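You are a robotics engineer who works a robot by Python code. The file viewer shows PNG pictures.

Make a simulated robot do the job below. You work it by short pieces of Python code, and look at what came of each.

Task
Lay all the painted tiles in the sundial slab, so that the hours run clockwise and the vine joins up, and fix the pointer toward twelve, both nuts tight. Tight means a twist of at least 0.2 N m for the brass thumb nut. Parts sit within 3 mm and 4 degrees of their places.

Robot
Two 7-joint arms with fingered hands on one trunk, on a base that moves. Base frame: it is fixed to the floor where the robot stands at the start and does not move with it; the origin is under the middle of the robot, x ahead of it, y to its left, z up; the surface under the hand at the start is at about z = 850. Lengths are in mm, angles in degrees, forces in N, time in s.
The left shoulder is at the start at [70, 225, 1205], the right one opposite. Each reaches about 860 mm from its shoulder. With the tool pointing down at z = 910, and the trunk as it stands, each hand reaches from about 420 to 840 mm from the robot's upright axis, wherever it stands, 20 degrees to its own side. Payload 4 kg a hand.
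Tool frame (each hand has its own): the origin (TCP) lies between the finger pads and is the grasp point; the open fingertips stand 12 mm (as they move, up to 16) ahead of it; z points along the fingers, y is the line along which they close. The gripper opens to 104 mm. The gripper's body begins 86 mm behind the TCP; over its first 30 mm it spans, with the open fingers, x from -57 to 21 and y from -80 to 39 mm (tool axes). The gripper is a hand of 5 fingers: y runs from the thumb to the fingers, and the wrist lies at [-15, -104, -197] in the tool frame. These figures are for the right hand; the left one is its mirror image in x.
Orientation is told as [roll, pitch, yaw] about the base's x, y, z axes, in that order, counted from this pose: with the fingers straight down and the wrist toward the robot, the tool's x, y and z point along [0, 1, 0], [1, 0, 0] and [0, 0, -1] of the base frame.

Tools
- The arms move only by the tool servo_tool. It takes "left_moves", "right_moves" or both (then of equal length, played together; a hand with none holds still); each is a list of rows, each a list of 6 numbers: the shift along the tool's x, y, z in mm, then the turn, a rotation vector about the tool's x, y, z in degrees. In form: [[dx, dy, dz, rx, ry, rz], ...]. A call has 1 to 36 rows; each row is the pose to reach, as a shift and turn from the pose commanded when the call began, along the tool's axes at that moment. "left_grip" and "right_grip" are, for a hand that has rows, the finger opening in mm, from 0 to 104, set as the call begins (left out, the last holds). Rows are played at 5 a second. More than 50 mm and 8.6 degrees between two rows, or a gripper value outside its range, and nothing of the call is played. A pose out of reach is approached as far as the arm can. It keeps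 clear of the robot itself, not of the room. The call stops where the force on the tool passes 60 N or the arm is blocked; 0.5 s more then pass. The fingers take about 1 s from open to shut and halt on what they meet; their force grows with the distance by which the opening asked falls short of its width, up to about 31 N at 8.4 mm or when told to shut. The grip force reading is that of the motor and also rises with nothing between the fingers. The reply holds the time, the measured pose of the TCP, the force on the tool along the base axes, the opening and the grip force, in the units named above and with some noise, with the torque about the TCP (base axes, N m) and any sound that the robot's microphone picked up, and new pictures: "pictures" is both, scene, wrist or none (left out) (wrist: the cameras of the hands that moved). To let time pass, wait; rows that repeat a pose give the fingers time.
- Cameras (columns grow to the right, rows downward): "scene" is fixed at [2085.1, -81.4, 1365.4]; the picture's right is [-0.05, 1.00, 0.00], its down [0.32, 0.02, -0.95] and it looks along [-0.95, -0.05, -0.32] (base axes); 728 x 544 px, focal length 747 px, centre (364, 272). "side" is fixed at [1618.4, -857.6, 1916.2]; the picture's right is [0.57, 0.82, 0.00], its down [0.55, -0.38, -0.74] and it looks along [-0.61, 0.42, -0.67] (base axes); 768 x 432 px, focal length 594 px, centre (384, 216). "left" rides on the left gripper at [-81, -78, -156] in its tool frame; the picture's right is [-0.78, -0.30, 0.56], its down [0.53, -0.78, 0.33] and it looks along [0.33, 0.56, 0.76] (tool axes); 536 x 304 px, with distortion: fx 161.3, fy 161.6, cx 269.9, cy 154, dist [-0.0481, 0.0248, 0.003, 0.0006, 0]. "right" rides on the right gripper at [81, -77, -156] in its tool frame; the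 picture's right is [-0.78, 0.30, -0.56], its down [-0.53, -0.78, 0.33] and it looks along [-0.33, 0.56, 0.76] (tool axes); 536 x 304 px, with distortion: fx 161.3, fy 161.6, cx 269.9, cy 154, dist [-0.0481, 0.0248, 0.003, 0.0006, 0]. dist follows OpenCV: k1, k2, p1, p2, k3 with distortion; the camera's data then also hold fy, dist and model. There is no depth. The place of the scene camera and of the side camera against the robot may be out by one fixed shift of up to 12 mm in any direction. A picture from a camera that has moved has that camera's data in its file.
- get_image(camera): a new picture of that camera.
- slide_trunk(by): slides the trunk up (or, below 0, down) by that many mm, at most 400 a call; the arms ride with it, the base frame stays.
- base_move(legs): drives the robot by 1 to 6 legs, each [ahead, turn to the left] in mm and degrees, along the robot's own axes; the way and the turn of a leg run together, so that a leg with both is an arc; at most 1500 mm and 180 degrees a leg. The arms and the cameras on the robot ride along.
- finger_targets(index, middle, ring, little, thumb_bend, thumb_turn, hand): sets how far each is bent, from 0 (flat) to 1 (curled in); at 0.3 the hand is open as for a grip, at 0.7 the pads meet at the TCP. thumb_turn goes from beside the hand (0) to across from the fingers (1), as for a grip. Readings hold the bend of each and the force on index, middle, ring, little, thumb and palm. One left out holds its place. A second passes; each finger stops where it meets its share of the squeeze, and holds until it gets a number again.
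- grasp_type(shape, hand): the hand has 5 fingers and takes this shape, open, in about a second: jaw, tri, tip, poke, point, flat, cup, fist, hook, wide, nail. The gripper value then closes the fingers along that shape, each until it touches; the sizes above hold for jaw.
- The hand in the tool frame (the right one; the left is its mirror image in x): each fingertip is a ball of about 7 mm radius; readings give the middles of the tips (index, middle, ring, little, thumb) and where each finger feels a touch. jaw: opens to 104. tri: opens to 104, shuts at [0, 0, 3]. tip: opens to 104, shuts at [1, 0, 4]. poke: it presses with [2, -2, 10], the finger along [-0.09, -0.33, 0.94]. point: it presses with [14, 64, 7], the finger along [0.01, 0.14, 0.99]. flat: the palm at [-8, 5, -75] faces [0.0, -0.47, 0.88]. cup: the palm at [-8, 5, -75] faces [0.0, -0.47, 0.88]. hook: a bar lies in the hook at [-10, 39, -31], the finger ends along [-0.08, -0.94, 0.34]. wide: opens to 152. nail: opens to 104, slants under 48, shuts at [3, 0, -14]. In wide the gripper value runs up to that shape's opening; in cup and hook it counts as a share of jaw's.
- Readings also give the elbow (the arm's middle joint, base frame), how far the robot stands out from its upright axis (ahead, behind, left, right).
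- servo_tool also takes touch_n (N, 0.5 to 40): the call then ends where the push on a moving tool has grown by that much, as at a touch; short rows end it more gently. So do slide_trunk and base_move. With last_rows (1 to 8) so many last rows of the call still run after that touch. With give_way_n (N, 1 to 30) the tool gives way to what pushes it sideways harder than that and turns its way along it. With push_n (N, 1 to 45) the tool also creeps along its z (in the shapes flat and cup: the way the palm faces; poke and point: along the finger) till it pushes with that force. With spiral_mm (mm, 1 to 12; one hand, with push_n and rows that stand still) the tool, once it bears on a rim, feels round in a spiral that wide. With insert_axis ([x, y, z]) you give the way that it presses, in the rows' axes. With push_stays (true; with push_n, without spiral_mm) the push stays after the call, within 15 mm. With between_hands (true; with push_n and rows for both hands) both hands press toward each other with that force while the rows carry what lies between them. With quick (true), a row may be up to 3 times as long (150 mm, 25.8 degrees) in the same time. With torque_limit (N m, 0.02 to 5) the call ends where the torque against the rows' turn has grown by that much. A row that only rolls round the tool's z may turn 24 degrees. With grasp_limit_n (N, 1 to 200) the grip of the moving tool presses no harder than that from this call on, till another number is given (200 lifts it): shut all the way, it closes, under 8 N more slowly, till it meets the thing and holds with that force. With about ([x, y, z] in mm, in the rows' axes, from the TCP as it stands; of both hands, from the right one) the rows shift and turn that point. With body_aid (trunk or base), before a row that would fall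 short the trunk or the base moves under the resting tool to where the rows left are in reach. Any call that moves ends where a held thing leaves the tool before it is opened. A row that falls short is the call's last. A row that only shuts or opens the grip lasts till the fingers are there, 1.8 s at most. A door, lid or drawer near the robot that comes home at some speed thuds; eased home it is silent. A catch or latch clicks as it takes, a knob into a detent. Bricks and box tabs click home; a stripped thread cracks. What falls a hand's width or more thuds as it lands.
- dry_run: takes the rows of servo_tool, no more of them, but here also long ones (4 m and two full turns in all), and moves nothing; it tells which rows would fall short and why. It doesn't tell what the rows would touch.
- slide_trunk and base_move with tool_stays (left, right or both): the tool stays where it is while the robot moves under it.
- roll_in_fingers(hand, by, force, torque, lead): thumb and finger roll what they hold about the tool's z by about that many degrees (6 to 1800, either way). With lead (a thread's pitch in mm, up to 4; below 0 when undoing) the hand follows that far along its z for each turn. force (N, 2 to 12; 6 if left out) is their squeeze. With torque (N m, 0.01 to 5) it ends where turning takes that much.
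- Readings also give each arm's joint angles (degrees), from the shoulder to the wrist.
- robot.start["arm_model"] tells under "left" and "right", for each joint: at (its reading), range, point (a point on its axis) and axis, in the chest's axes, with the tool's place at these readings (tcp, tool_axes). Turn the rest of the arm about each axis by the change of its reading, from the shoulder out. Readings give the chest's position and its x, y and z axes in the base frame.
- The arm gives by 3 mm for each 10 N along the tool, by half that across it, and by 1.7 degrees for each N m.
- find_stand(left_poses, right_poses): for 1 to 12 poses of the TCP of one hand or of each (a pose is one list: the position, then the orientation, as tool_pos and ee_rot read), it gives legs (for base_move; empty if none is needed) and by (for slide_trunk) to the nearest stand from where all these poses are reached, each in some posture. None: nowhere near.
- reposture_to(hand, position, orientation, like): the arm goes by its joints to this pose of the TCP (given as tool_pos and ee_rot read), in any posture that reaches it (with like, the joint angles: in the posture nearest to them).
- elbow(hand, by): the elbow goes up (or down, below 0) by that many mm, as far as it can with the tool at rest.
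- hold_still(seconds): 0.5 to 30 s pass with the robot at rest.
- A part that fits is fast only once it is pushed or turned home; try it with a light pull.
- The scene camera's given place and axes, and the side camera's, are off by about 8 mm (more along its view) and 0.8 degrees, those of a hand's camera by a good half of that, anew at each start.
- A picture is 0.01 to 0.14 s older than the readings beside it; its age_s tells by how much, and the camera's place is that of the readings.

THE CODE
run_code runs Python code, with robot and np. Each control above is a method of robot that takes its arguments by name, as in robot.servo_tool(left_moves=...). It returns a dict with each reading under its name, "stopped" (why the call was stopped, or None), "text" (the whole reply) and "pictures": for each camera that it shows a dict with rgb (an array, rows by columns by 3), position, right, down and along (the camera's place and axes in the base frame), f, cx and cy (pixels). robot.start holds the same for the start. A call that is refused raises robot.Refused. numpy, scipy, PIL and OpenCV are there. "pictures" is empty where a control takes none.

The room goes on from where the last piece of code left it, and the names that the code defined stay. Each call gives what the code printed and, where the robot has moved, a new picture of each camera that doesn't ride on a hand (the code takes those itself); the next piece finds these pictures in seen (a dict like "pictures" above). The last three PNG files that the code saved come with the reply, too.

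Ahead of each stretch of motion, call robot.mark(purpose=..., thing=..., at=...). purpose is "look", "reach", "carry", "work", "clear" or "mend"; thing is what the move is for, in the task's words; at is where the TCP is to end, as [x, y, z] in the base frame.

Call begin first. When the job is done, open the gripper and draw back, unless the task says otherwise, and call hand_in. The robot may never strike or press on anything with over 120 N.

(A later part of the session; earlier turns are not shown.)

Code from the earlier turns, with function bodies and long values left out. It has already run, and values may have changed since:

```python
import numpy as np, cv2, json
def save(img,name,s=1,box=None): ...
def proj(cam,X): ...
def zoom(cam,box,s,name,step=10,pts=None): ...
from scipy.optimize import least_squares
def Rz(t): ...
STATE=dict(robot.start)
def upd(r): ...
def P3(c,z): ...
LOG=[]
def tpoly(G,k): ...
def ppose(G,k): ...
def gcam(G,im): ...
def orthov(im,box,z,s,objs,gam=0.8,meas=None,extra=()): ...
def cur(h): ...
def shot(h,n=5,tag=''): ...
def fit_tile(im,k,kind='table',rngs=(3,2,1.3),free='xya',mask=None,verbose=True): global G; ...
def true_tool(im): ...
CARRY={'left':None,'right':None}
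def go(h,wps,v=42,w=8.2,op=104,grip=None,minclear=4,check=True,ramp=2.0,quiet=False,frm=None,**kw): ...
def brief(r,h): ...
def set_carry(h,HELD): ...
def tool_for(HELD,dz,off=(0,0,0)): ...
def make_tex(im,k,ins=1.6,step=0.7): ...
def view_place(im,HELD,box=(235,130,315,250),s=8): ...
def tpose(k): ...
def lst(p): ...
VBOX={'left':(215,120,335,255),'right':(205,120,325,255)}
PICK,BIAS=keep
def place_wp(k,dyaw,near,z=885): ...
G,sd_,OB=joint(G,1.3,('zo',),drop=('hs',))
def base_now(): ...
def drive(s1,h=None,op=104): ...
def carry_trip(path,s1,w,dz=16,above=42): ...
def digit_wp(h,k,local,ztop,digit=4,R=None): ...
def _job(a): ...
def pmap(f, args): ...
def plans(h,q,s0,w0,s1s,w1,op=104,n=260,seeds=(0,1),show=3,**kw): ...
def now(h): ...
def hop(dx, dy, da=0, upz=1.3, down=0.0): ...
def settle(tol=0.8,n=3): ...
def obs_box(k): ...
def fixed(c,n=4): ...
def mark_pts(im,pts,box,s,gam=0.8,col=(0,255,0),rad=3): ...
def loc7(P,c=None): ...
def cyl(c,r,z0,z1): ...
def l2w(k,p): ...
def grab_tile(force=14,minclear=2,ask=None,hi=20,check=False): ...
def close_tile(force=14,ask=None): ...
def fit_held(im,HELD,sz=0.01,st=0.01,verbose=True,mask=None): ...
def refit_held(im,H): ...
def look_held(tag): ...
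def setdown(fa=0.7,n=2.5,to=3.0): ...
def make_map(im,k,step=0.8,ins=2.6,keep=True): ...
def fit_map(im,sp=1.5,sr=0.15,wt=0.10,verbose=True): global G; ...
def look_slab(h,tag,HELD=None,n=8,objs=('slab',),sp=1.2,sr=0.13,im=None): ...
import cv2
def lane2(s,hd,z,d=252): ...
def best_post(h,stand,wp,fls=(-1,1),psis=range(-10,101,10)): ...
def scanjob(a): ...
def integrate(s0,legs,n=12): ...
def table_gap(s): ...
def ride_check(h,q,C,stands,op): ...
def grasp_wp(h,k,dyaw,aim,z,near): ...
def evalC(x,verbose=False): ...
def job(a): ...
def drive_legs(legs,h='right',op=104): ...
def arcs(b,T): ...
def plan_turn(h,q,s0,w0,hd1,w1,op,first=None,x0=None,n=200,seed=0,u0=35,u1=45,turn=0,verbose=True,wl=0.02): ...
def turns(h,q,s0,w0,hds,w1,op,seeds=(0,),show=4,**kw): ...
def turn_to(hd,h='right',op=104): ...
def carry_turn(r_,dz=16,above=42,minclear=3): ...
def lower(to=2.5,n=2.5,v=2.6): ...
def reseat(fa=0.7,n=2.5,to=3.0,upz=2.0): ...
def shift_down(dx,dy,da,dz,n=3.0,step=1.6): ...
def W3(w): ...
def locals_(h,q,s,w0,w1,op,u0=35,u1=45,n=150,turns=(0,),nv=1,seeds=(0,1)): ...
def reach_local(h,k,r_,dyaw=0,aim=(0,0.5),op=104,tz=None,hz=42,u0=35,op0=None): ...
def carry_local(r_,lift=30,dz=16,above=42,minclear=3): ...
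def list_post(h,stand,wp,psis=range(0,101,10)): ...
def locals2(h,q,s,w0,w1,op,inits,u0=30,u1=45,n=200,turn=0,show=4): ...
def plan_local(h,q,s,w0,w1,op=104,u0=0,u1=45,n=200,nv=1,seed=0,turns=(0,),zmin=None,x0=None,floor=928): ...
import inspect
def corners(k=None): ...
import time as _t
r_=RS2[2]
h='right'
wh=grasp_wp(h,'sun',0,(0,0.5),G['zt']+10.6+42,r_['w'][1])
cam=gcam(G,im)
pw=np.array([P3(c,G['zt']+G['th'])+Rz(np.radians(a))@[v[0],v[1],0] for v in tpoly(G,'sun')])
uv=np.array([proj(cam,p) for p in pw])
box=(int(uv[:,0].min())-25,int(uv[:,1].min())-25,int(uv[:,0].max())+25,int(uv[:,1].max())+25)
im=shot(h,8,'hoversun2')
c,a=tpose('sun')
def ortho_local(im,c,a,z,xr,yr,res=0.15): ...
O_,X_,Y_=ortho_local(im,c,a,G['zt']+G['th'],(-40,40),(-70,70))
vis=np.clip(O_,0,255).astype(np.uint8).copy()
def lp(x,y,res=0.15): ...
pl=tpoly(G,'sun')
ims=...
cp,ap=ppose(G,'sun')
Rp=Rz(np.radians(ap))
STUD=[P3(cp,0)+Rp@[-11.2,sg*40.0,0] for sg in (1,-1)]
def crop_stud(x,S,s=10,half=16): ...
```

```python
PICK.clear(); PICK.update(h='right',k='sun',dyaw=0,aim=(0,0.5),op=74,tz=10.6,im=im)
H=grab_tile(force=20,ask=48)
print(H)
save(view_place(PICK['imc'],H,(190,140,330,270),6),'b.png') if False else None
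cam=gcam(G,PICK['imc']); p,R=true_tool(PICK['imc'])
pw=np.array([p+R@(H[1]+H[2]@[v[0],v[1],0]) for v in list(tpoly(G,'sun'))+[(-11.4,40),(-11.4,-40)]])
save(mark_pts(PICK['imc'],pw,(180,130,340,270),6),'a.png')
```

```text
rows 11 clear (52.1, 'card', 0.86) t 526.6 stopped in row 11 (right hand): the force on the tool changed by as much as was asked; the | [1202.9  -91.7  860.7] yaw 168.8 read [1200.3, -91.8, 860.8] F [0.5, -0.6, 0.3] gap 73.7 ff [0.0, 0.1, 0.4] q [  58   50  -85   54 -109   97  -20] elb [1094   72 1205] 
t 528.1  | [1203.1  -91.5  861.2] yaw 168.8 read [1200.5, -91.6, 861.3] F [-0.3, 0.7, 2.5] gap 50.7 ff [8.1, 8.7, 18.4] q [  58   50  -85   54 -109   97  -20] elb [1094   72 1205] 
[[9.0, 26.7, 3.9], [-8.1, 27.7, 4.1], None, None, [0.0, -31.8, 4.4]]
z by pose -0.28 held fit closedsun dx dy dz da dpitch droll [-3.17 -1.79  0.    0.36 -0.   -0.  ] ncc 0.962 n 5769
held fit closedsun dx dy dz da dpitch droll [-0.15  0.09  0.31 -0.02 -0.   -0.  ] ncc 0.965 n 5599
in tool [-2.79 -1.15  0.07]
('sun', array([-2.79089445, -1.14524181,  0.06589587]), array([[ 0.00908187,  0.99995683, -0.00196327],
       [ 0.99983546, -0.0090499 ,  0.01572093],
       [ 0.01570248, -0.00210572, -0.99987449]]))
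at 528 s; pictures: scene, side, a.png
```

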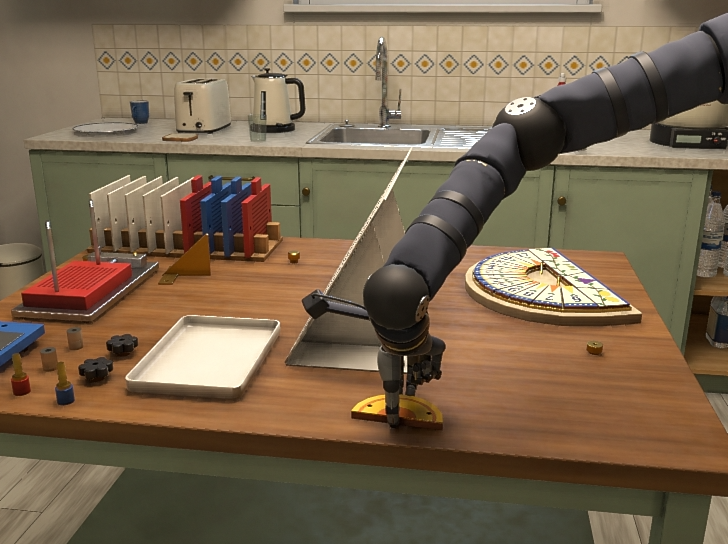

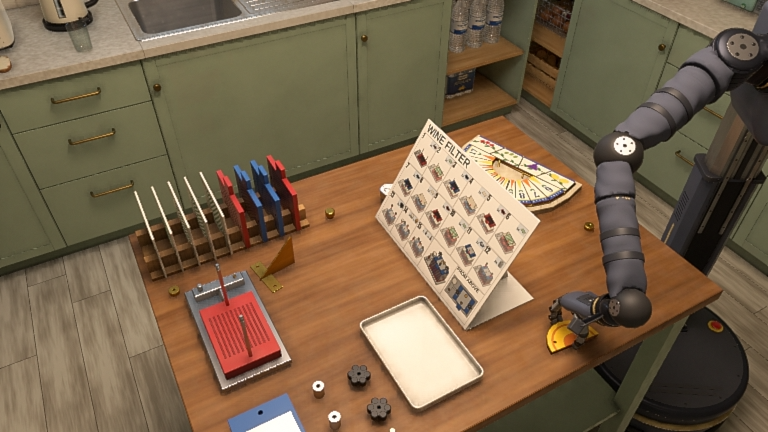

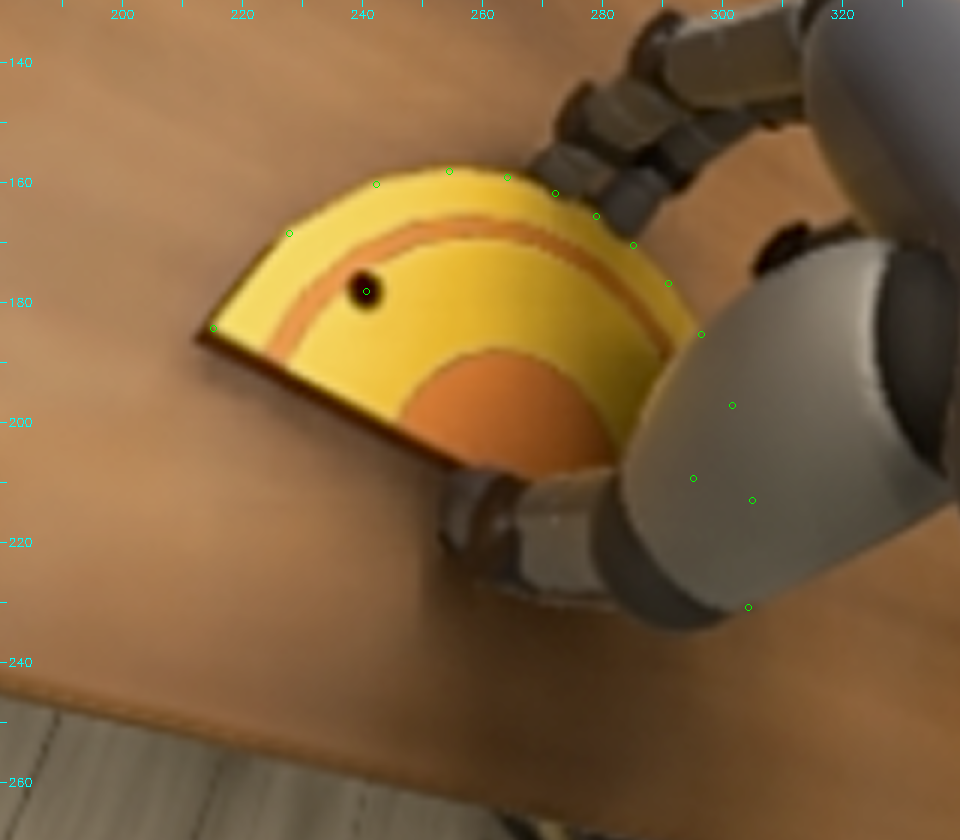

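```python
s=base_now(); wpl=W3(place_wp('sun',0,0,z=892))
for hd in (-55,-65,-75,-85,-95):
    print(hd); list_post('right',(s[0],s[1],hd,s[3]),wpl,psis=range(-10,101,5))
t0=_t.time()
RC=turns(*now('right'),[-70,-78,-86,-94],place_wp('sun',0,0,z=892),65,seeds=(0,1),turn=0,u0=35,u1=40,show=8,n=260)
print(_t.time()-t0)
```

```text
-55
   fl -1 20:[64, 122, -141, 101, -104, -22, -169]  30:[73, 128, -141, 101, -119, -14, -160]  40:[80, 134, -140, 101, -152, -9, -131]  55:[90, 142, -137, 101, 130, -12, -62]
   fl 1 -10:[23, 106, -123, 101, 97, 45, 9]  0:[42, 111, -134, 101, 92, 38, 8]  10:[55, 116, -139, 101, 85, 30, 8]  20:[64, 122, -141, 101, 76, 22, 11]  30:[73, 128, -141, 101, 61, 14, 20]  40:[80, 134, -140, 101, 28, 9, 49]  50:[87, 139, -138, 101, -31, 9, 102]
-65
   fl -1 45:[80, 121, -136, 104, -147, -2, -135]  55:[90, 127, -137, 104, 101, -7, -29]  65:[98, 133, -137, 104, 91, -15, -25]  75:[105, 138, -136, 104, 86, -23, -26]  85:[112, 143, -134, 104, 82, -31, -28]
   fl 1 -10:[148, 72, 114, 104, 105, 45, 6]  5:[8, 106, -94, 104, 99, 34, 2]  15:[34, 108, -112, 104, 95, 26, 0]  25:[54, 111, -125, 104, 91, 17, -1]  35:[69, 116, -132, 104, 83, 9, 1]  45:[80, 121, -136, 104, 33, 2, 45]  55:[90, 127, -137, 104, -79, 7, 151]  65:[98, 133, -137, 104, -89, 15, 155]  75:[105, 138, -136, 104, -94, 23, 154]  85:[112, 143, -134, 104, -98, 31, 152]
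-75
   fl -1 25:[5, 102, -74, 105, -73, -18, 168]  35:[41, 102, -103, 105, -69, -10, 158]  45:[71, 105, -126, 105, -32, -4, 114]  55:[90, 111, -137, 105, 60, -7, 16]  65:[102, 117, -142, 105, 72, -14, -2]  75:[111, 123, -144, 105, 74, -22, -9]  90:[123, 132, -143, 105, 72, -34, -17]  100:[129, 138, -142, 105, 70, -41, -21]
   fl 1 -10:[122, 60, 143, 105, 112, 45, 6]  0:[132, 66, 141, 105, 109, 38, 2]  10:[146, 72, 134, 105, 107, 30, -3]  25:[5, 102, -74, 105, 107, 18, -12]  35:[41, 102, -103, 105, 111, 10, -22]  45:[71, 105, -126, 105, 148, 4, -66]  55:[90, 111, -137, 105, -120, 7, -164]  90:[123, 132, -143, 105, -108, 34, 163]  100:[129, 138, -142, 105, -110, 41, 159]
-85
   fl -1 50:[16, 93, -66, 104, 15, -6, 70]
   fl 1 55:[88, 94, -135, 104, -140, 8, -139]
-95
   fl -1 55:[90, 77, -136, 100, 39, -9, 48]  65:[56, 80, -96, 100, 57, -15, 23]  75:[18, 78, -52, 100, 63, -22, 11]
   fl 1 55:[90, 77, -136, 100, -141, 9, -132]  65:[56, 80, -96, 100, -123, 15, -157]
hd -86 cost 26 yaw 169->283 [1188, -87, 936, 281, 1189, -1, 945, 328, 6, 9, 2, -3]
    m13(J6) arm 67 card hand 34 card body 262 err 1 dq 10 n 18 q [55, 98, -96, 113, -135, 16, -139]
    ride arm 114 card hand 38 stud1 -> [739. 187. 945.]
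    m20(J5) arm 148 table hand 33 stud1 body 266 err 1 dq 13 n 2 q [53, 91, -101, 103, -144, 8, -133]
hd -86 cost 27 yaw 169->283 [1206, -77, 942, 287, 1195, -8, 969, 318, 5, 3, -19, 9]
    m13(J6) arm 67 card hand 50 card body 260 err 1 dq 7 n 17 q [62, 99, -98, 118, -142, 27, -124]
    ride arm 128 card hand 36 card -> [738. 178. 969.]
    m18(J7) arm 148 table hand 42 stud1 body 261 err 1 dq 14 n 4 q [55, 91, -103, 103, -143, 8, -133]
hd -78 cost 29 yaw 169->283 [1197, -78, 947, 272, 1130, -4, 956, 327, -17, 15, -11, -2]
    m13(J6) arm 68 card hand 30 card body 277 err 1 dq 10 n 18 q [41, 106, -89, 113, -132, 6, -142]
    ride arm 109 card hand 37 card -> [754. 165. 956.]
    m15(J5) arm 147 table hand 42 stud1 body 282 err 1 dq 12 n 3 q [81, 103, -131, 105, -149, 5, -130]
hd -94 cost 30 yaw 169->283 [1289, -70, 927, 276, 1277, 10, 945, 338, 19, -1, 0, -3]
    m13(J6) arm 68 card hand 62 card body 254 err 1 dq 11 n 19 q [74, 86, -109, 110, -124, 22, -153]
    ride arm 113 card hand 38 stud1 -> [745. 185. 945.]
    m14(J7) arm 147 table hand 31 stud1 body 249 err 1 dq 13 n 3 q [69, 81, -112, 100, -127, 12, -150]
hd -94 cost 32 yaw 169->283 [1298, -63, 930, 291, 1279, 11, 956, 334, -23, -1, -12, -10]
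    m13(J6) arm 68 card hand 62 card body 249 err 1 dq 10 n 19 q [74, 87, -107, 113, -131, 25, -142]
    ride arm 123 card hand 45 card -> [747. 184. 956.]
    m13(J7) arm 147 table hand 41 stud1 body 259 err 1 dq 13 n 4 q [69, 81, -112, 100, -127, 12, -150]
hd -78 cost 35 yaw 169->283 [1223, -85, 927, 241, 1293, 3, 965, 329, 6, -13, 4, -2]
    m13(J6) arm 67 card hand 56 card body 257 err 1 dq 9 n 18 q [70, 85, -101, 113, -135, 31, -134]
    ride arm 125 card hand 36 card -> [884.  67. 965.]
    m19(J5) arm 147 table hand 34 stud1 body 258 err 1 dq 12 n 7 q [82, 104, -132, 105, -145, 5, -135]
hd -70 cost 37 yaw 169->283 [1235, -96, 948, 256, 1198, 3, 933, 327, -38, 37, 6, 9]
    m13(J6) arm 67 card hand 58 card body 258 err 1 dq 8 n 18 q [60, 96, -102, 113, -145, 17, -129]
    ride arm 120 card hand 43 card -> [880.  81. 933.]
    m20(J5) arm 147 table hand 94 cardfoot body 257 err 1 dq 10 n 7 q [81, 115, -134, 105, -137, 1, -145]
hd -70 cost 77 yaw 169->283 [1197, -44, 926, 253, 1044, 79, 960, 327, -4, 52, 11, 1]
    m1(J5) arm 67 card hand 41 card body 232 err 1 dq 20 n 18 q [58, 123, -114, 123, -149, -1, -138]
    ride arm 184 card hand 53 stud1 -> [790. 227. 960.]
    m15(J5) arm 147 table hand 36 stud1 body 254 err 1 dq 8 n 6 q [81, 115, -134, 105, -146, 1, -135]
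41.950528144836426
at 528 s; pictures: none, as the robot has not moved
```

```python
h,q,s0,w0=now('right')
cands=[[1200,-55,935,250,1205,3,945,330,6,9,2,-3],[1205,-60,935,265,1210,3,945,330,6,9,2,-3],[1200,-45,935,250,1205,3,945,333,0,5,0,0],[1215,-50,935,255,1215,5,948,332,0,5,0,0]]
RC2=pmap(lambda x:plan_turn(h,q,s0,w0,-89,place_wp('sun',0,0,z=892),65,x0=np.array(x,float),n=1,seed=0,u0=35,u1=40),cands)
for r in RC2: print(r['txt'])
print(CARRY if len(str(CARRY))<600 else type(CARRY)); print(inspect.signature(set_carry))
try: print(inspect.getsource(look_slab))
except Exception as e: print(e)
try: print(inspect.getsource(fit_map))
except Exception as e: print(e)
```

```text
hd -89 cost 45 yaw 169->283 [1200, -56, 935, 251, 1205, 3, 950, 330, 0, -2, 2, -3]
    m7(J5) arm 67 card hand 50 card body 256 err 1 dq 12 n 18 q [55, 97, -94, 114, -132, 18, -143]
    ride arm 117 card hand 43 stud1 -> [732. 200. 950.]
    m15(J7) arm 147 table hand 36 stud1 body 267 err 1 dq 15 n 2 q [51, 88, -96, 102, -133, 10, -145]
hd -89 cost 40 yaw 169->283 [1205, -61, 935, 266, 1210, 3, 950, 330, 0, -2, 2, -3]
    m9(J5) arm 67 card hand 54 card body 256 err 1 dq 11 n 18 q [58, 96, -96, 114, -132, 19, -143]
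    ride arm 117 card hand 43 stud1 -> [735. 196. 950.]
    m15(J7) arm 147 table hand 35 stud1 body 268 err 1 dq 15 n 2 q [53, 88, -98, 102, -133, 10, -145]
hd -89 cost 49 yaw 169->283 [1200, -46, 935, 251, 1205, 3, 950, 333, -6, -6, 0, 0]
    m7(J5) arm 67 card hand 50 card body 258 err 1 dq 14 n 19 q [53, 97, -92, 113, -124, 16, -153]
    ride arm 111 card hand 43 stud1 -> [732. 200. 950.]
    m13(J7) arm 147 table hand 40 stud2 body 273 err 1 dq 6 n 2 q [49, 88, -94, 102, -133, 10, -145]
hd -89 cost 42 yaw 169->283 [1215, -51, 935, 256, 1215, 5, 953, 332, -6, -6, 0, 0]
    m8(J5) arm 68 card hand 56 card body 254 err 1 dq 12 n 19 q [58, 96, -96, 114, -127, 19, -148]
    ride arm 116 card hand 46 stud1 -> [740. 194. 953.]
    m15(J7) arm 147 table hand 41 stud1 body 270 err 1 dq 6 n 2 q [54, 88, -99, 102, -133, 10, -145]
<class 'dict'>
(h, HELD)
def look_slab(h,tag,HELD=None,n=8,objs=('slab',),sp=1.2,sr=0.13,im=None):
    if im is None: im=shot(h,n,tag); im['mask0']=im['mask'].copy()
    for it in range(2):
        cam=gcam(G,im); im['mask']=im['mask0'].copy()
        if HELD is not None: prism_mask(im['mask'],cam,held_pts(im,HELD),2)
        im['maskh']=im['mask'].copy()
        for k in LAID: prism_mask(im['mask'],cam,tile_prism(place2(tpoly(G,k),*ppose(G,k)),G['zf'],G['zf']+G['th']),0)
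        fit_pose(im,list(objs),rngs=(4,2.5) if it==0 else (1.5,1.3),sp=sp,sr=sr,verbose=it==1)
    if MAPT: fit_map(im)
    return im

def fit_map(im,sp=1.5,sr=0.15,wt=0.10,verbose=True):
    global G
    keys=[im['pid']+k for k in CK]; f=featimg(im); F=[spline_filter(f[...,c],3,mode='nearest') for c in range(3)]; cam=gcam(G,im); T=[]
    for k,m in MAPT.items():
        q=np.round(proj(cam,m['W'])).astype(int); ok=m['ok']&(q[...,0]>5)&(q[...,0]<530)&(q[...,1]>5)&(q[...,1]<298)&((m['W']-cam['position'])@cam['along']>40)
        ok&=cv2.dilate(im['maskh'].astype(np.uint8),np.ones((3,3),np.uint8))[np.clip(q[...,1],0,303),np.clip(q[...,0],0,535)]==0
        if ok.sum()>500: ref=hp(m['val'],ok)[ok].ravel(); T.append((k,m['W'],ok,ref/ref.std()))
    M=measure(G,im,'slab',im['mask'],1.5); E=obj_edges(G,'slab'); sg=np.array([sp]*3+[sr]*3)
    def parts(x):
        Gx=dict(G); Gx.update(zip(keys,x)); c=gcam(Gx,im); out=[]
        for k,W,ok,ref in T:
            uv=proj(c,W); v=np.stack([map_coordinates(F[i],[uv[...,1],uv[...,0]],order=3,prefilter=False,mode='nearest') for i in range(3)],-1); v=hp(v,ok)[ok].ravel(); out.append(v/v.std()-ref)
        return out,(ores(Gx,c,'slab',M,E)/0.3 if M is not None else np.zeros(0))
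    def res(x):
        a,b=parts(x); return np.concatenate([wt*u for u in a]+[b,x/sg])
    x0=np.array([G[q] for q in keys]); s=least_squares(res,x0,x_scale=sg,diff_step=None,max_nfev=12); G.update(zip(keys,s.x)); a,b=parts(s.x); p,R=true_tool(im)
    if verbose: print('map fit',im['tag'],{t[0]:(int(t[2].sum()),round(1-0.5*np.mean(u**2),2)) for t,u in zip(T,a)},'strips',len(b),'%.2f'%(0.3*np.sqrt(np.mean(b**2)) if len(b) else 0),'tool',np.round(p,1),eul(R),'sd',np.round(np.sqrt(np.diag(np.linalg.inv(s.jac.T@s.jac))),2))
at 528 s; pictures: none, as the robot has not moved
```

```python
VBOX0=dict(VBOX); VBOX['right']=(180,120,330,270); BIAS['right']=(0,0,0)
e=carry_turn(RC2[1],dz=30,above=48)
```

```text
rows 24 clear (52.1, 'card', 0.73) t 534.1  | [1207.2    3.2  948.2] yaw 330.0 read [1206.0, 3.6, 950.5] F [-0.3, 0.0, -1.2] gap 51.7 ff [6.3, 6.9, 13.1] q [  51   97  -91  115 -136   18 -139] elb [ 874  128 1337] 
ride (np.float64(121.65491939055607), 'card') (np.float64(40.86321150592289), 'stud1') [265. 300.]
legs [[0, -50.7]] -> [1177.5, 592.8, -89.5]  planned [1176.  601.  -89.] [257. 292.]
   sim m21(J7) arm 166 table hand 36 stud1 body 264 err 1 dq 9 n 2 q [48, 90, -90, 105, -129, 13, -148]
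rows 2 clear (4.0, 'stud1', 0.86) t 538.3  | [728.9 181.6 909. ] yaw 282.5 read [725.9, 182.1, 910.5] F [0.9, -1.1, -1.7] gap 51.7 ff [6.3, 6.9, 13.0] q [  47   90  -90  106 -129   13 -149] elb [ 622  507 1311] 
pose fit hoverPsun n 60 rms 0.06 tool [726.7 183.3 908.8] [ -0.29  -0.71 -77.55] shift [-2.1  1.8 -0.2] sd [0.77 0.48 0.36 0.09 0.11 0.1 ]
map fit hoverPsun {'lemon': (4198, np.float64(0.88)), 7: (3362, np.float64(0.97)), 9: (2301, np.float64(0.92)), 10: (1807, np.float64(0.91)), 11: (1426, np.float64(0.89)), 14: (783, np.float64(0.81)), 6: (4160, np.float64(0.94)), 8: (2849, np.float64(0.96)), 'grape': (4079, np.float64(0.95)), 'olive': (4716, np.float64(0.88)), 'cherry': (6236, np.float64(0.98)), 17: (1801, np.float64(0.91))} strips 60 0.11 tool [726.5 183.7 909.1] [ -0.33  -0.98 -77.65] sd [0.27 0.24 0.11 0.06 0.06 0.04]
held fit hoverPsun dx dy dz da dpitch droll [ 0.02 -0.   -0.01  0.02  0.13 -0.05] ncc 0.956 n 5574
   ncc 0.956 slid [-0.1 -0.3 -0. ] err (array([-3.25, -1.24, 28.85]), array([-0.31, -0.08, -0.21]))
at 538 s; pictures: scene, side, b.png
```

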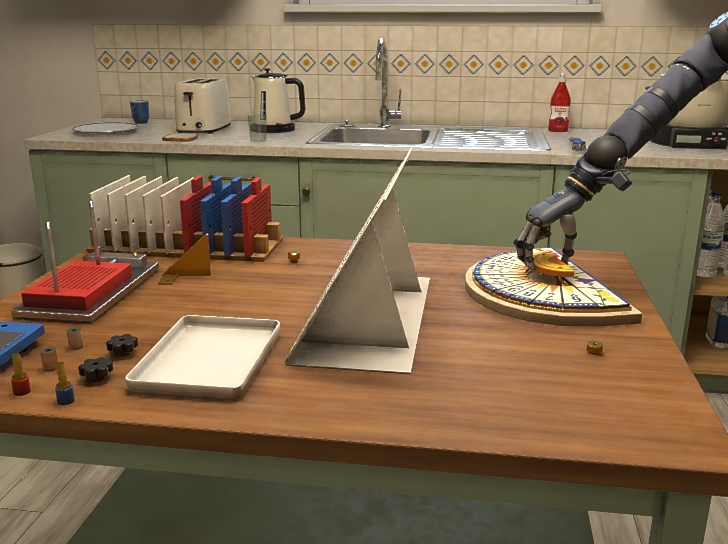

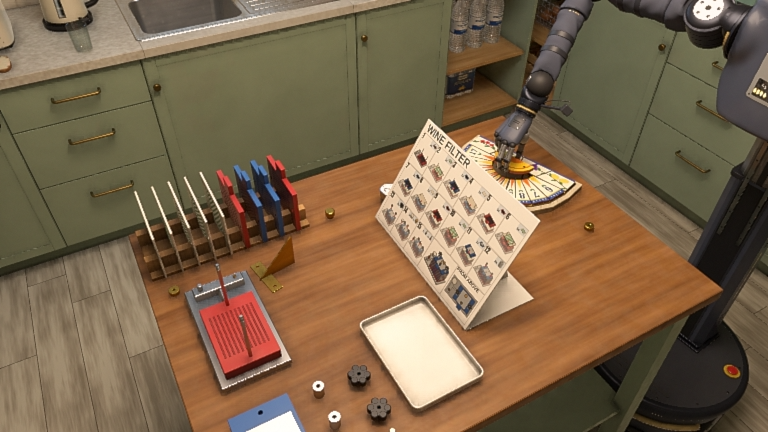

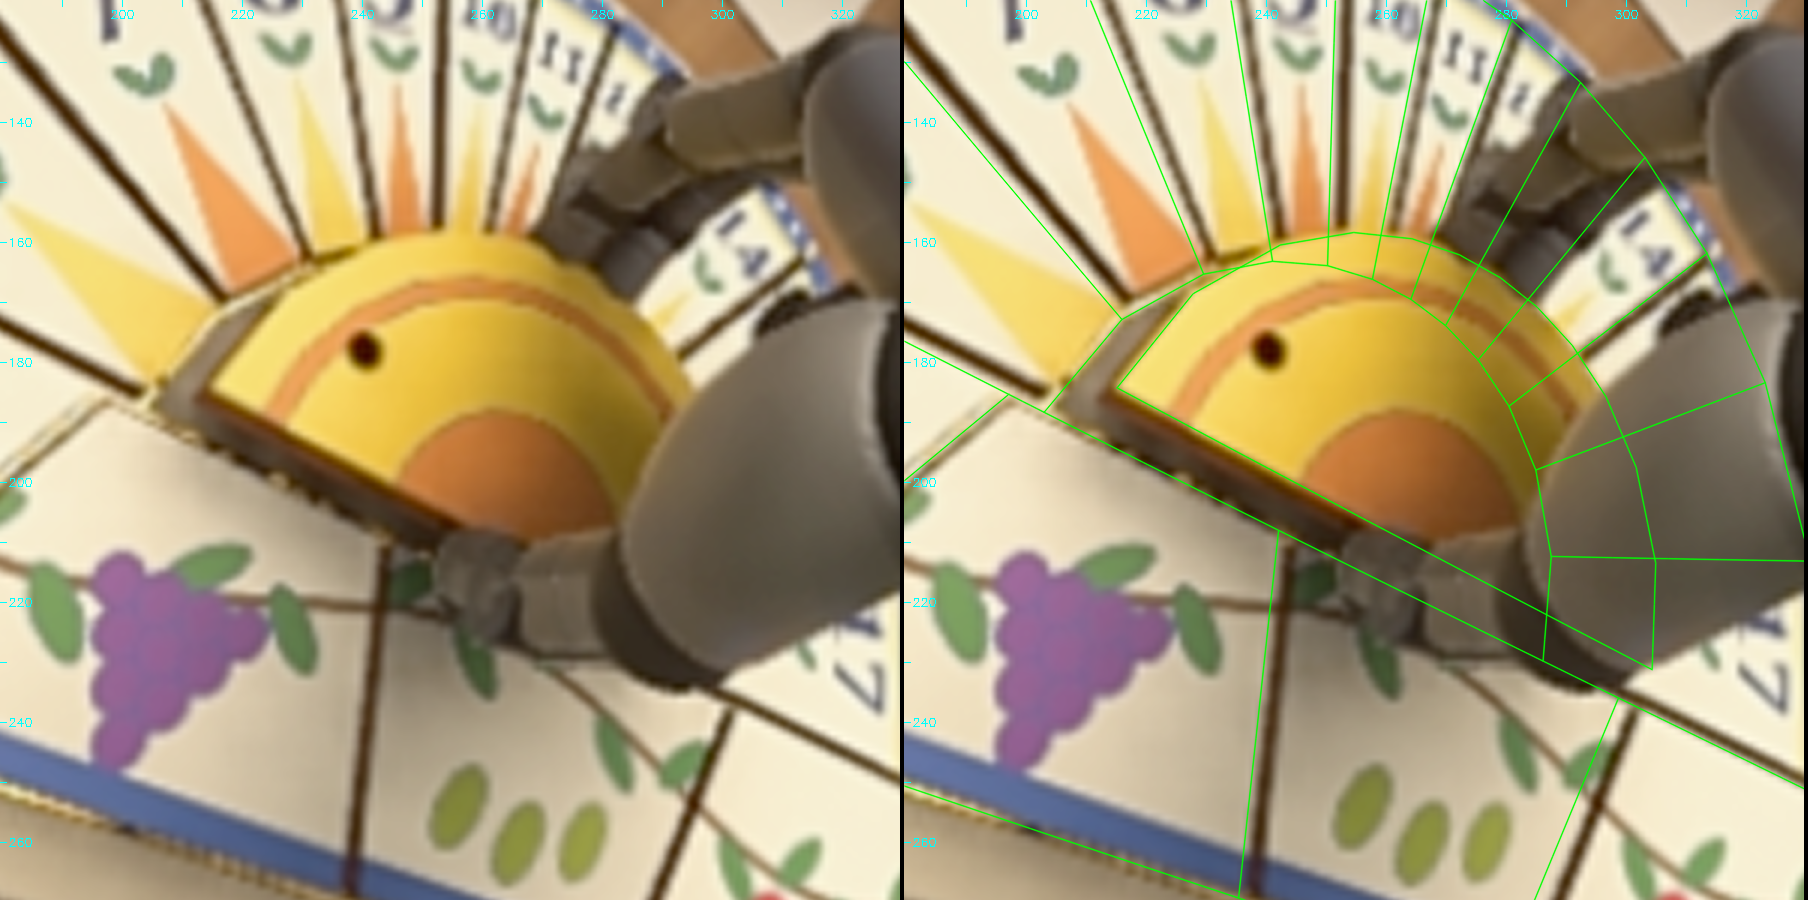

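```python
from scipy.ndimage import gaussian_filter
def cyl_sil(cam,c,r,z0,z1,box,ss=6,ch=0.6):
    th=np.linspace(0,2*np.pi,24,endpoint=False); ring=lambda rr,z:np.c_[c[0]+rr*np.cos(th),c[1]+rr*np.sin(th),np.full(24,z)]
    uv=np.array(proj(cam,np.vstack([ring(r,z0),ring(r,z1-ch),ring(r-ch,z1)])))
    hull=cv2.convexHull(uv.astype(np.float32))[:,0].astype(float)
    xs=np.arange(box[0],box[2]); ys=np.arange(box[1],box[3]); X,Y=np.meshgrid(xs,ys)
    a=hull; b=np.roll(hull,-1,0); n=np.c_[(b-a)[:,1],-(b-a)[:,0]]; n/=np.linalg.norm(n,axis=1)[:,None]+1e-9
    if ((hull.mean(0)-a)*n).sum(1).mean()>0: n=-n
    d=((X[...,None]-a[:,0])*n[:,0]+(Y[...,None]-a[:,1])*n[:,1]).max(-1)
    return d
from scipy.special import erf
def stud_data(x,S):
    cam=gcam(G,x); uv=np.array(proj(cam,np.array([S+[0,0,870],S+[0,0,895]]))); box=(int(uv[:,0].min())-11,int(uv[:,1].min())-11,int(uv[:,0].max())+12,int(uv[:,1].max())+12)
    if box[0]<0 or box[1]<0 or box[2]>536 or box[3]>304: return None
    I=x['rgbf'][box[1]:box[3],box[0]:box[2]]; f=I[...,2]/(I[...,0]+1); d=cyl_sil(cam,S,3,870.2,894,box); mk=x['mask0' if 'mask0' in x else 'mask'][box[1]:box[3],box[0]:box[2]]>0
    return dict(cam=cam,box=box,I=I,f=f,d=d,mk=mk,tag=x['tag'])
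use={0:['rel10','rel13','rel12','rel11','rel8','rellemon','hoverP10','hoverP13','hoverP12','hoverP8','hoverPlemon'],1:['rel11','rel15','rellemon','hoverP15','hoverP11','hoverPolive','relolive','hoverP17','hoverPlemon','hoverPgrape','hoverP14']}
for j in (0,1):
    for x in ims:
        if x['tag'] not in use[j]: continue
        D_=stud_data(x,STUD[j])
        if D_ is None: continue
        ok=(D_['d']<2.8)&(D_['d']>-2.2)&~D_['mk']
        if ok.sum()<80: continue
        B=D_['I'][...,2]
        def res(v):
            d=cyl_sil(D_['cam'],STUD[j]+Rp@[v[0],v[1],0],v[2],870.2,v[3],D_['box']); m=0.5*(1-erf(d/1.1))
            ff=D_['f']; A_=np.c_[m[ok],1-m[ok]]; co=np.linalg.lstsq(A_,ff[ok],rcond=None)[0]
            return np.r_[(A_@co-ff[ok])/0.04,(v[3]-894)/0.7]
        s_=least_squares(res,[0,0,3,894.],diff_step=None,x_scale=1,loss='soft_l1'); print(j,x['tag'],x['hand'][0],np.round(s_.x,2),'rms %.2f'%np.sqrt(np.mean(s_.fun**2)),ok.sum())
```

```text
0 rel11 l [  0.     0.     3.   895.53] rms 2.48 279
0 hoverP10 r [ 0.0000e+00 -4.1000e-01  3.0000e+00  8.8952e+02] rms 1.65 199
0 rel10 r [ 0.0000e+00 -1.9000e-01  3.0000e+00  8.9061e+02] rms 1.53 222
0 hoverP13 r [  0.     0.     3.   893.78] rms 1.75 232
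0 rel13 r [  0.   0.   3. 894.] rms 1.87 261
0 hoverP12 r [0.0000e+00 1.4000e-01 2.9900e+00 8.9281e+02] rms 1.51 210
0 rel12 r [  0.    -0.     3.   893.13] rms 1.61 223
0 hoverPlemon r [  0.     0.     3.   879.16] rms 2.59 171
0 rellemon r [0.0000e+00 8.6000e-01 3.0000e+00 8.9374e+02] rms 2.11 187
0 hoverP8 r [  0.     0.     3.   891.38] rms 1.29 200
0 rel8 r [  0.     0.     3.   893.13] rms 1.54 207
1 hoverP11 l [  0.   0.   3. 894.] rms 1.74 230
1 rel11 l [  0.     0.     3.   890.51] rms 1.47 251
1 hoverP14 r [  0.     0.     3.   907.97] rms 2.65 224
1 hoverPlemon r [  0.     0.     3.   893.13] rms 1.54 373
1 rellemon r [  0.     0.     3.   893.13] rms 1.54 435
1 hoverP15 r [ -0.     0.     3.   893.72] rms 0.78 218
1 rel15 r [0.0000e+00 7.0000e-02 2.7900e+00 8.9387e+02] rms 0.89 191
1 hoverPolive r [ 0.0000e+00 -2.1000e-01  3.0000e+00  8.9307e+02] rms 1.66 179
1 relolive r [  0.     0.     3.   893.95] rms 1.69 152
1 hoverP17 r [  0.     0.     3.   891.75] rms 1.07 203
at 538 s; pictures: none, as the robot has not moved
```

```python
def hull_d(uv,box):
    idx=cv2.convexHull(uv.astype(np.float32),returnPoints=False)[:,0]; hull=uv[idx]
    xs=np.arange(box[0],box[2]); ys=np.arange(box[1],box[3]); X,Y=np.meshgrid(xs,ys)
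    a=hull; b=np.roll(hull,-1,0); n=np.c_[(b-a)[:,1],-(b-a)[:,0]]; n/=np.linalg.norm(n,axis=1)[:,None]+1e-9
    if ((hull.mean(0)-a)*n).sum(1).mean()>0: n=-n
    return ((X[...,None]-a[:,0])*n[:,0]+(Y[...,None]-a[:,1])*n[:,1]).max(-1)
def cyl_sil(cam,c,r,z0,z1,box,ch=0.6):
    th=np.linspace(0,2*np.pi,24,endpoint=False); ring=lambda rr,z:np.c_[c[0]+rr*np.cos(th),c[1]+rr*np.sin(th),np.full(24,z)]
    return hull_d(np.array(proj(cam,np.vstack([ring(r,z0),ring(r,z1-ch),ring(r-ch,z1)]))),box)
OUT={0:[],1:[]}
for j in (0,1):
    for x in ims:
        if x['tag'] not in use[j]: continue
        D_=stud_data(x,STUD[j])
        if D_ is None: continue
        ok=(D_['d']<3.0)&(D_['d']>-2.0)&~D_['mk']
        if ok.sum()<80: continue
        ff=np.log(D_['I'][...,2]+25)
        def res(v):
            d=cyl_sil(D_['cam'],STUD[j]+Rp@[v[0],v[1],0],3+v[2],870.2,894+v[3],D_['box']); m=0.5*(1-erf(d/1.1))
            A_=np.c_[m[ok],1-m[ok]]; co=np.linalg.lstsq(A_,ff[ok],rcond=None)[0]
            return np.r_[(A_@co-ff[ok])/0.1,v[3]/0.7]
        s_=least_squares(res,[0,0,0,0.],jac=lambda v:np.stack([(res(v+d)-res(v-d))/0.1 for d in 0.05*np.eye(4)],1),loss='soft_l1'); rms=np.sqrt(np.mean(s_.fun**2)); print(j,x['tag'],x['hand'][0],np.round(s_.x,2),'rms %.2f'%rms,ok.sum()); OUT[j].append(np.r_[s_.x,rms])
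    print('median',np.round(np.median(OUT[j],0),2))
```

```text
0 rel11 l [ 0.05 -0.24 -0.26  1.49] rms 2.97 286
0 hoverP10 r [-0.51  0.4  -0.56  0.03] rms 0.98 208
0 rel10 r [-0.52  0.44 -0.53 -0.29] rms 1.07 226
0 hoverP13 r [-0.36  0.03 -0.15 -1.85] rms 1.47 241
0 rel13 r [-0.28  0.15 -0.26 -1.19] rms 1.30 269
0 hoverP12 r [-0.34  0.32 -0.25 -1.55] rms 1.26 214
0 rel12 r [-0.36  0.11 -0.1  -2.18] rms 1.30 231
0 hoverPlemon r [  0.02   0.3   -0.49 -17.78] rms 2.43 176
0 rellemon r [ -0.06   0.39  -0.19 -11.85] rms 2.02 190
0 hoverP8 r [-0.71  0.77 -0.42 -1.33] rms 1.22 208
0 rel8 r [-0.61  0.77 -0.35 -2.99] rms 1.39 211
median [-0.36  0.32 -0.26 -1.55  1.3 ]
1 hoverP11 l [-0.54 -0.03  0.07 -1.72] rms 1.46 233
1 rel11 l [-0.01 -0.35 -0.12 -1.82] rms 1.74 256
1 hoverP14 r [-0.2  -0.09 -0.39 -0.87] rms 2.32 228
1 hoverPlemon r [-0.05  0.05 -0.3  -1.17] rms 1.44 372
1 rellemon r [-0.13 -0.01 -0.26 -1.16] rms 1.37 441
1 hoverP15 r [-0.21 -0.35 -0.16 -0.3 ] rms 1.12 228
1 rel15 r [-0.09 -0.61  0.09 -0.9 ] rms 1.47 189
1 hoverPolive r [-0.41 -0.29 -0.11 -0.71] rms 1.78 183
1 relolive r [-0.7   0.77  0.43 -0.  ] rms 1.86 156
1 hoverP17 r [ 0.04 -0.1  -0.24 -1.45] rms 1.43 210
median [-0.17 -0.09 -0.14 -1.03  1.46]
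at 538 s; pictures: none, as the robot has not moved
```

```python
BIAS['right']=(0,-0.1,0.15); ZST=893.2
robot.mark(purpose='carry',thing='sun tile',at=lst(tool_for(PICK['H'],10)[0]))
def move_held(dx,dy,da,dz,steps=2,n=None,tag='setP',pre=()):
    h,k=PICK['h'],PICK['k']; p,R=true_tool(PICK['im']); Rw=Rz(np.radians(ppose(G,k)[1])); d=R.T@Rw@np.array([dx,dy,0.]); dn=R.T@np.array([0,0,1.]); rv=R.T@np.array([0,0,da])
    rows=[np.r_[d*f+dn*z,rv*f] for f,z in pre]+[np.r_[d+dn*dz*(i+1)/steps,rv] for i in range(steps)]
    kw={} if n is None else dict(touch_n=n)
    r=upd(robot.servo_tool(**{h+'_moves':[[float(v) for v in x] for x in rows]},**kw)); brief(r,h); print(r.get(h+'_torque') or [ (k_,v) for k_,v in r.items() if 'torque' in k_]); return look_held(f"{tag}{k}")
e,a=PICK['e']
e=move_held(0-e[0],-0.1-e[1],0.15-a[0],25.5-e[2],steps=2,pre=[(0.6,-0.5)],tag='hoverQ')
```

```text
t 539.6  | [730.2 178.8 906.3] yaw 283.1 read [729.1, 178.6, 908.4] F [-0.3, -0.7, -1.7] gap 51.6 ff [6.4, 6.8, 13.2] q [  47   89  -90  105 -128   13 -150] elb [ 625  505 1307] 
[]
pose fit hoverQsun n 57 rms 0.07 tool [728.6 179.4 905.8] [ -0.29  -0.77 -77.  ] shift [-1.6  0.6 -0.5] sd [0.77 0.48 0.34 0.1  0.11 0.1 ]
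map fit hoverQsun {'lemon': (4198, np.float64(0.89)), 7: (3337, np.float64(0.97)), 9: (2260, np.float64(0.92)), 10: (1773, np.float64(0.9)), 11: (1275, np.float64(0.89)), 14: (823, np.float64(0.9)), 6: (4160, np.float64(0.94)), 8: (2847, np.float64(0.96)), 'grape': (4079, np.float64(0.95)), 'olive': (4795, np.float64(0.96)), 'cherry': (6022, np.float64(0.98)), 17: (2364, np.float64(0.89))} strips 57 0.10 tool [728.4 179.7 906.1] [ -0.33  -0.99 -77.1 ] sd [0.25 0.24 0.11 0.06 0.06 0.03]
held fit hoverQsun dx dy dz da dpitch droll [ 0.03 -0.01 -0.03  0.01  0.02 -0.03] ncc 0.955 n 5571
   ncc 0.955 slid [-0.1  0.1  0. ] err (array([ 1.18, -0.41, 25.87]), array([ 0.21, -0.09, -0.22]))
at 540 s; pictures: scene, side, b.png
```

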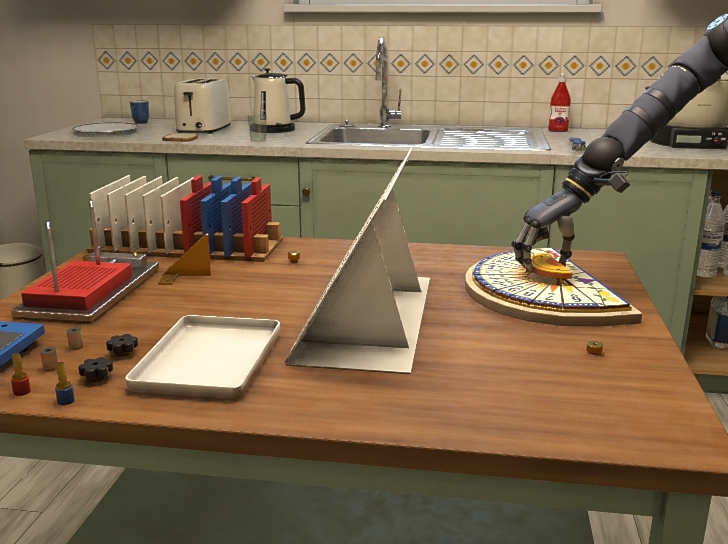

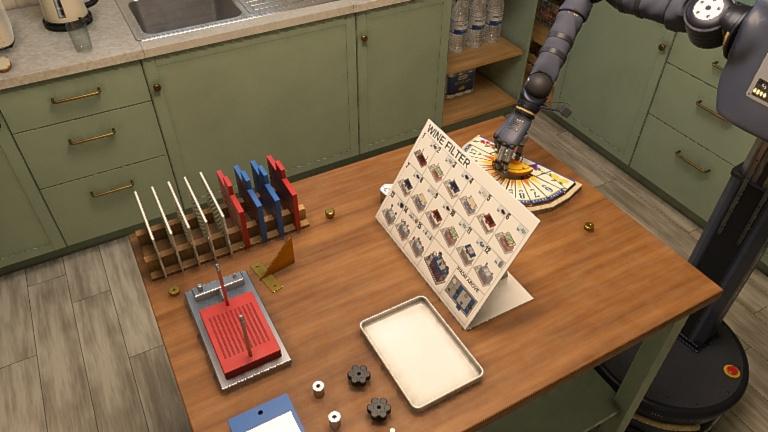

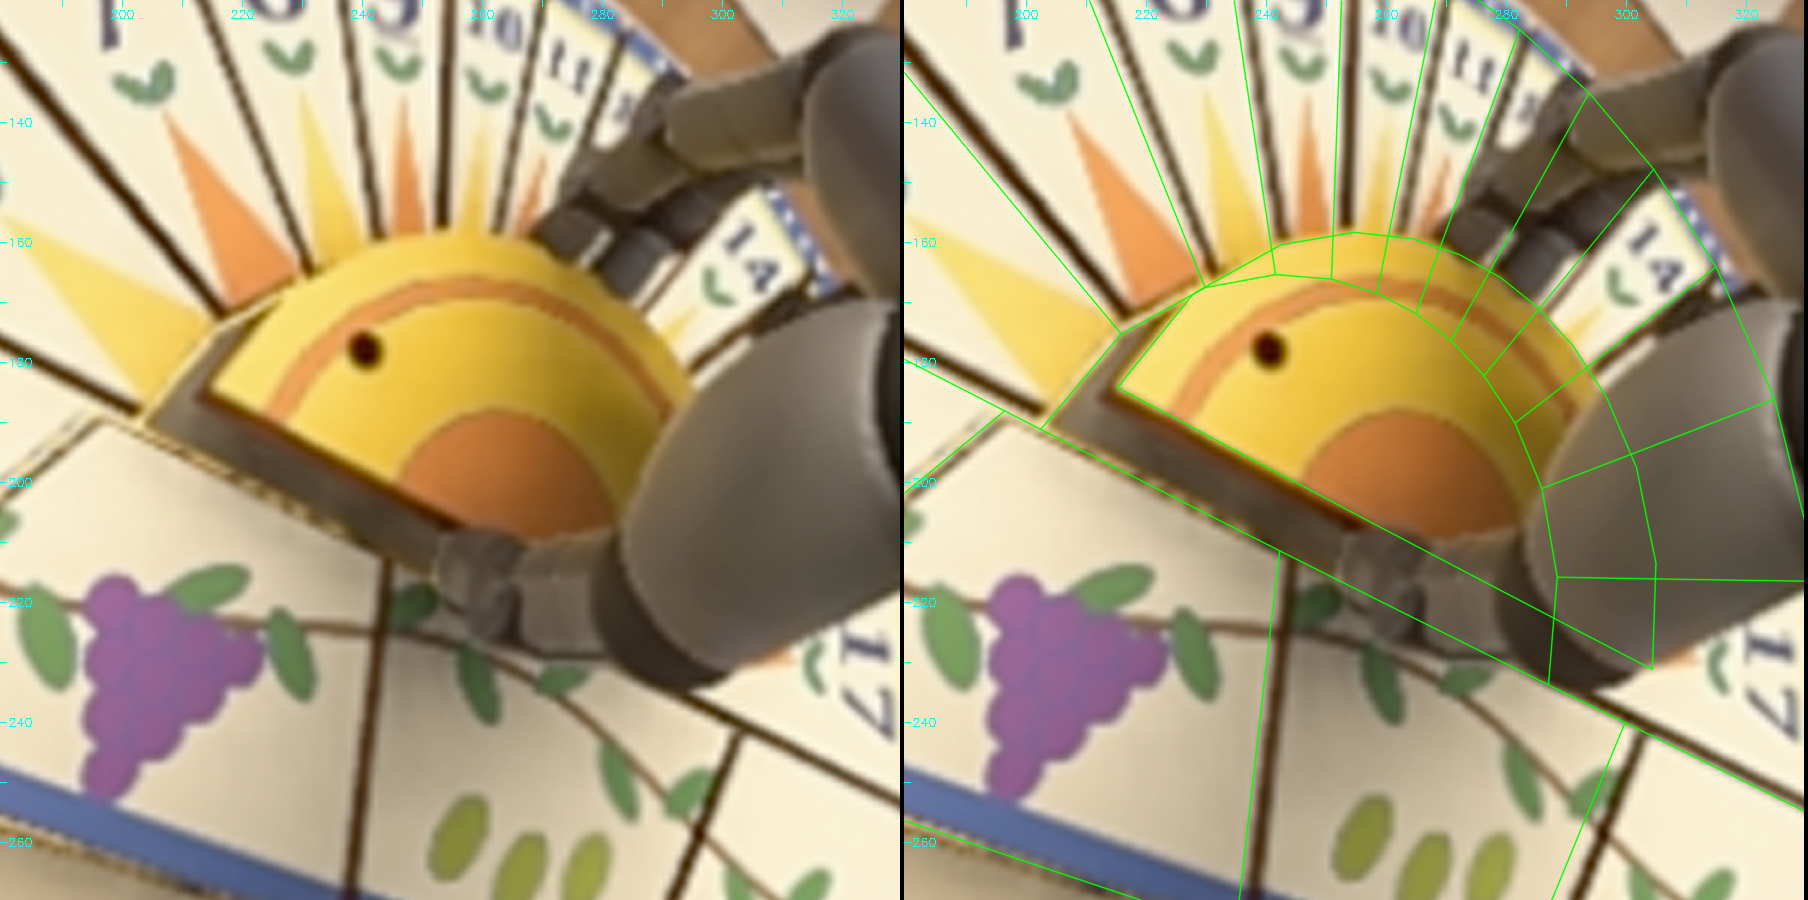

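```python
e,a=PICK['e']
e=move_held(0-e[0],-0.1-e[1],0.0,18.5-e[2],steps=5,n=2.0,pre=[(1,-0.3)],tag='setP')
print([k_ for k_ in STATE if 'right' in k_])
```

```text
t 541.3  | [731.1 179.7 898.4] yaw 283.1 read [731.2, 180.4, 900.3] F [-0.5, 0.6, -0.7] gap 51.4 ff [6.0, 6.1, 12.4] q [  46   88  -90  104 -132   13 -147] elb [ 625  500 1307] 
[]
pose fit setPsun n 58 rms 0.07 tool [729.9 181.2 898.1] [ -0.39  -0.8  -77.01] shift [-1.1  1.5 -0.4] sd [0.76 0.46 0.33 0.1  0.11 0.1 ]
map fit setPsun {'lemon': (4198, np.float64(0.89)), 7: (3328, np.float64(0.97)), 9: (2292, np.float64(0.94)), 10: (1803, np.float64(0.91)), 11: (1091, np.float64(0.87)), 14: (784, np.float64(0.88)), 6: (4160, np.float64(0.94)), 8: (2848, np.float64(0.96)), 'grape': (4079, np.float64(0.95)), 'olive': (4788, np.float64(0.95)), 'cherry': (5966, np.float64(0.98)), 17: (2399, np.float64(0.91))} strips 58 0.11 tool [729.6 181.4 898.5] [ -0.36  -0.97 -77.11] sd [0.24 0.22 0.1  0.06 0.06 0.03]
   ncc 0.891 slid [-0.2 -0.2 -0. ] err (array([-0.37,  0.94, 18.2 ]), array([ 1.2 , -0.07, -0.25]))
['right_tool_pos', 'right_ee_rot', 'right_ft_force', 'right_moment', 'right_finger_gap', 'right_grip_force', 'right_shape', 'right_bend', 'right_finger forces', 'right_fingertips', 'right_joint angles', 'right_elbow', 'right_mean force', "right joints allow a turn about the tool's z of", 'right_touch', 'stopped in row 12 (right hand)', 'stopped in row 7 (right hand)', 'stopped in row 8 (right hand)', 'stopped in row 10 (right hand)', 'stopped in row 2 (right hand)', 'stopped in row 11 (right hand)', 'stopped in row 6 (right hand)', 'stopped in row 14 (right hand)', 'stopped in row 9 (right hand)', 'stopped in row 4 (right hand)', 'stopped in row 5 (right hand)']
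at 541 s; pictures: scene, side, b.png
```

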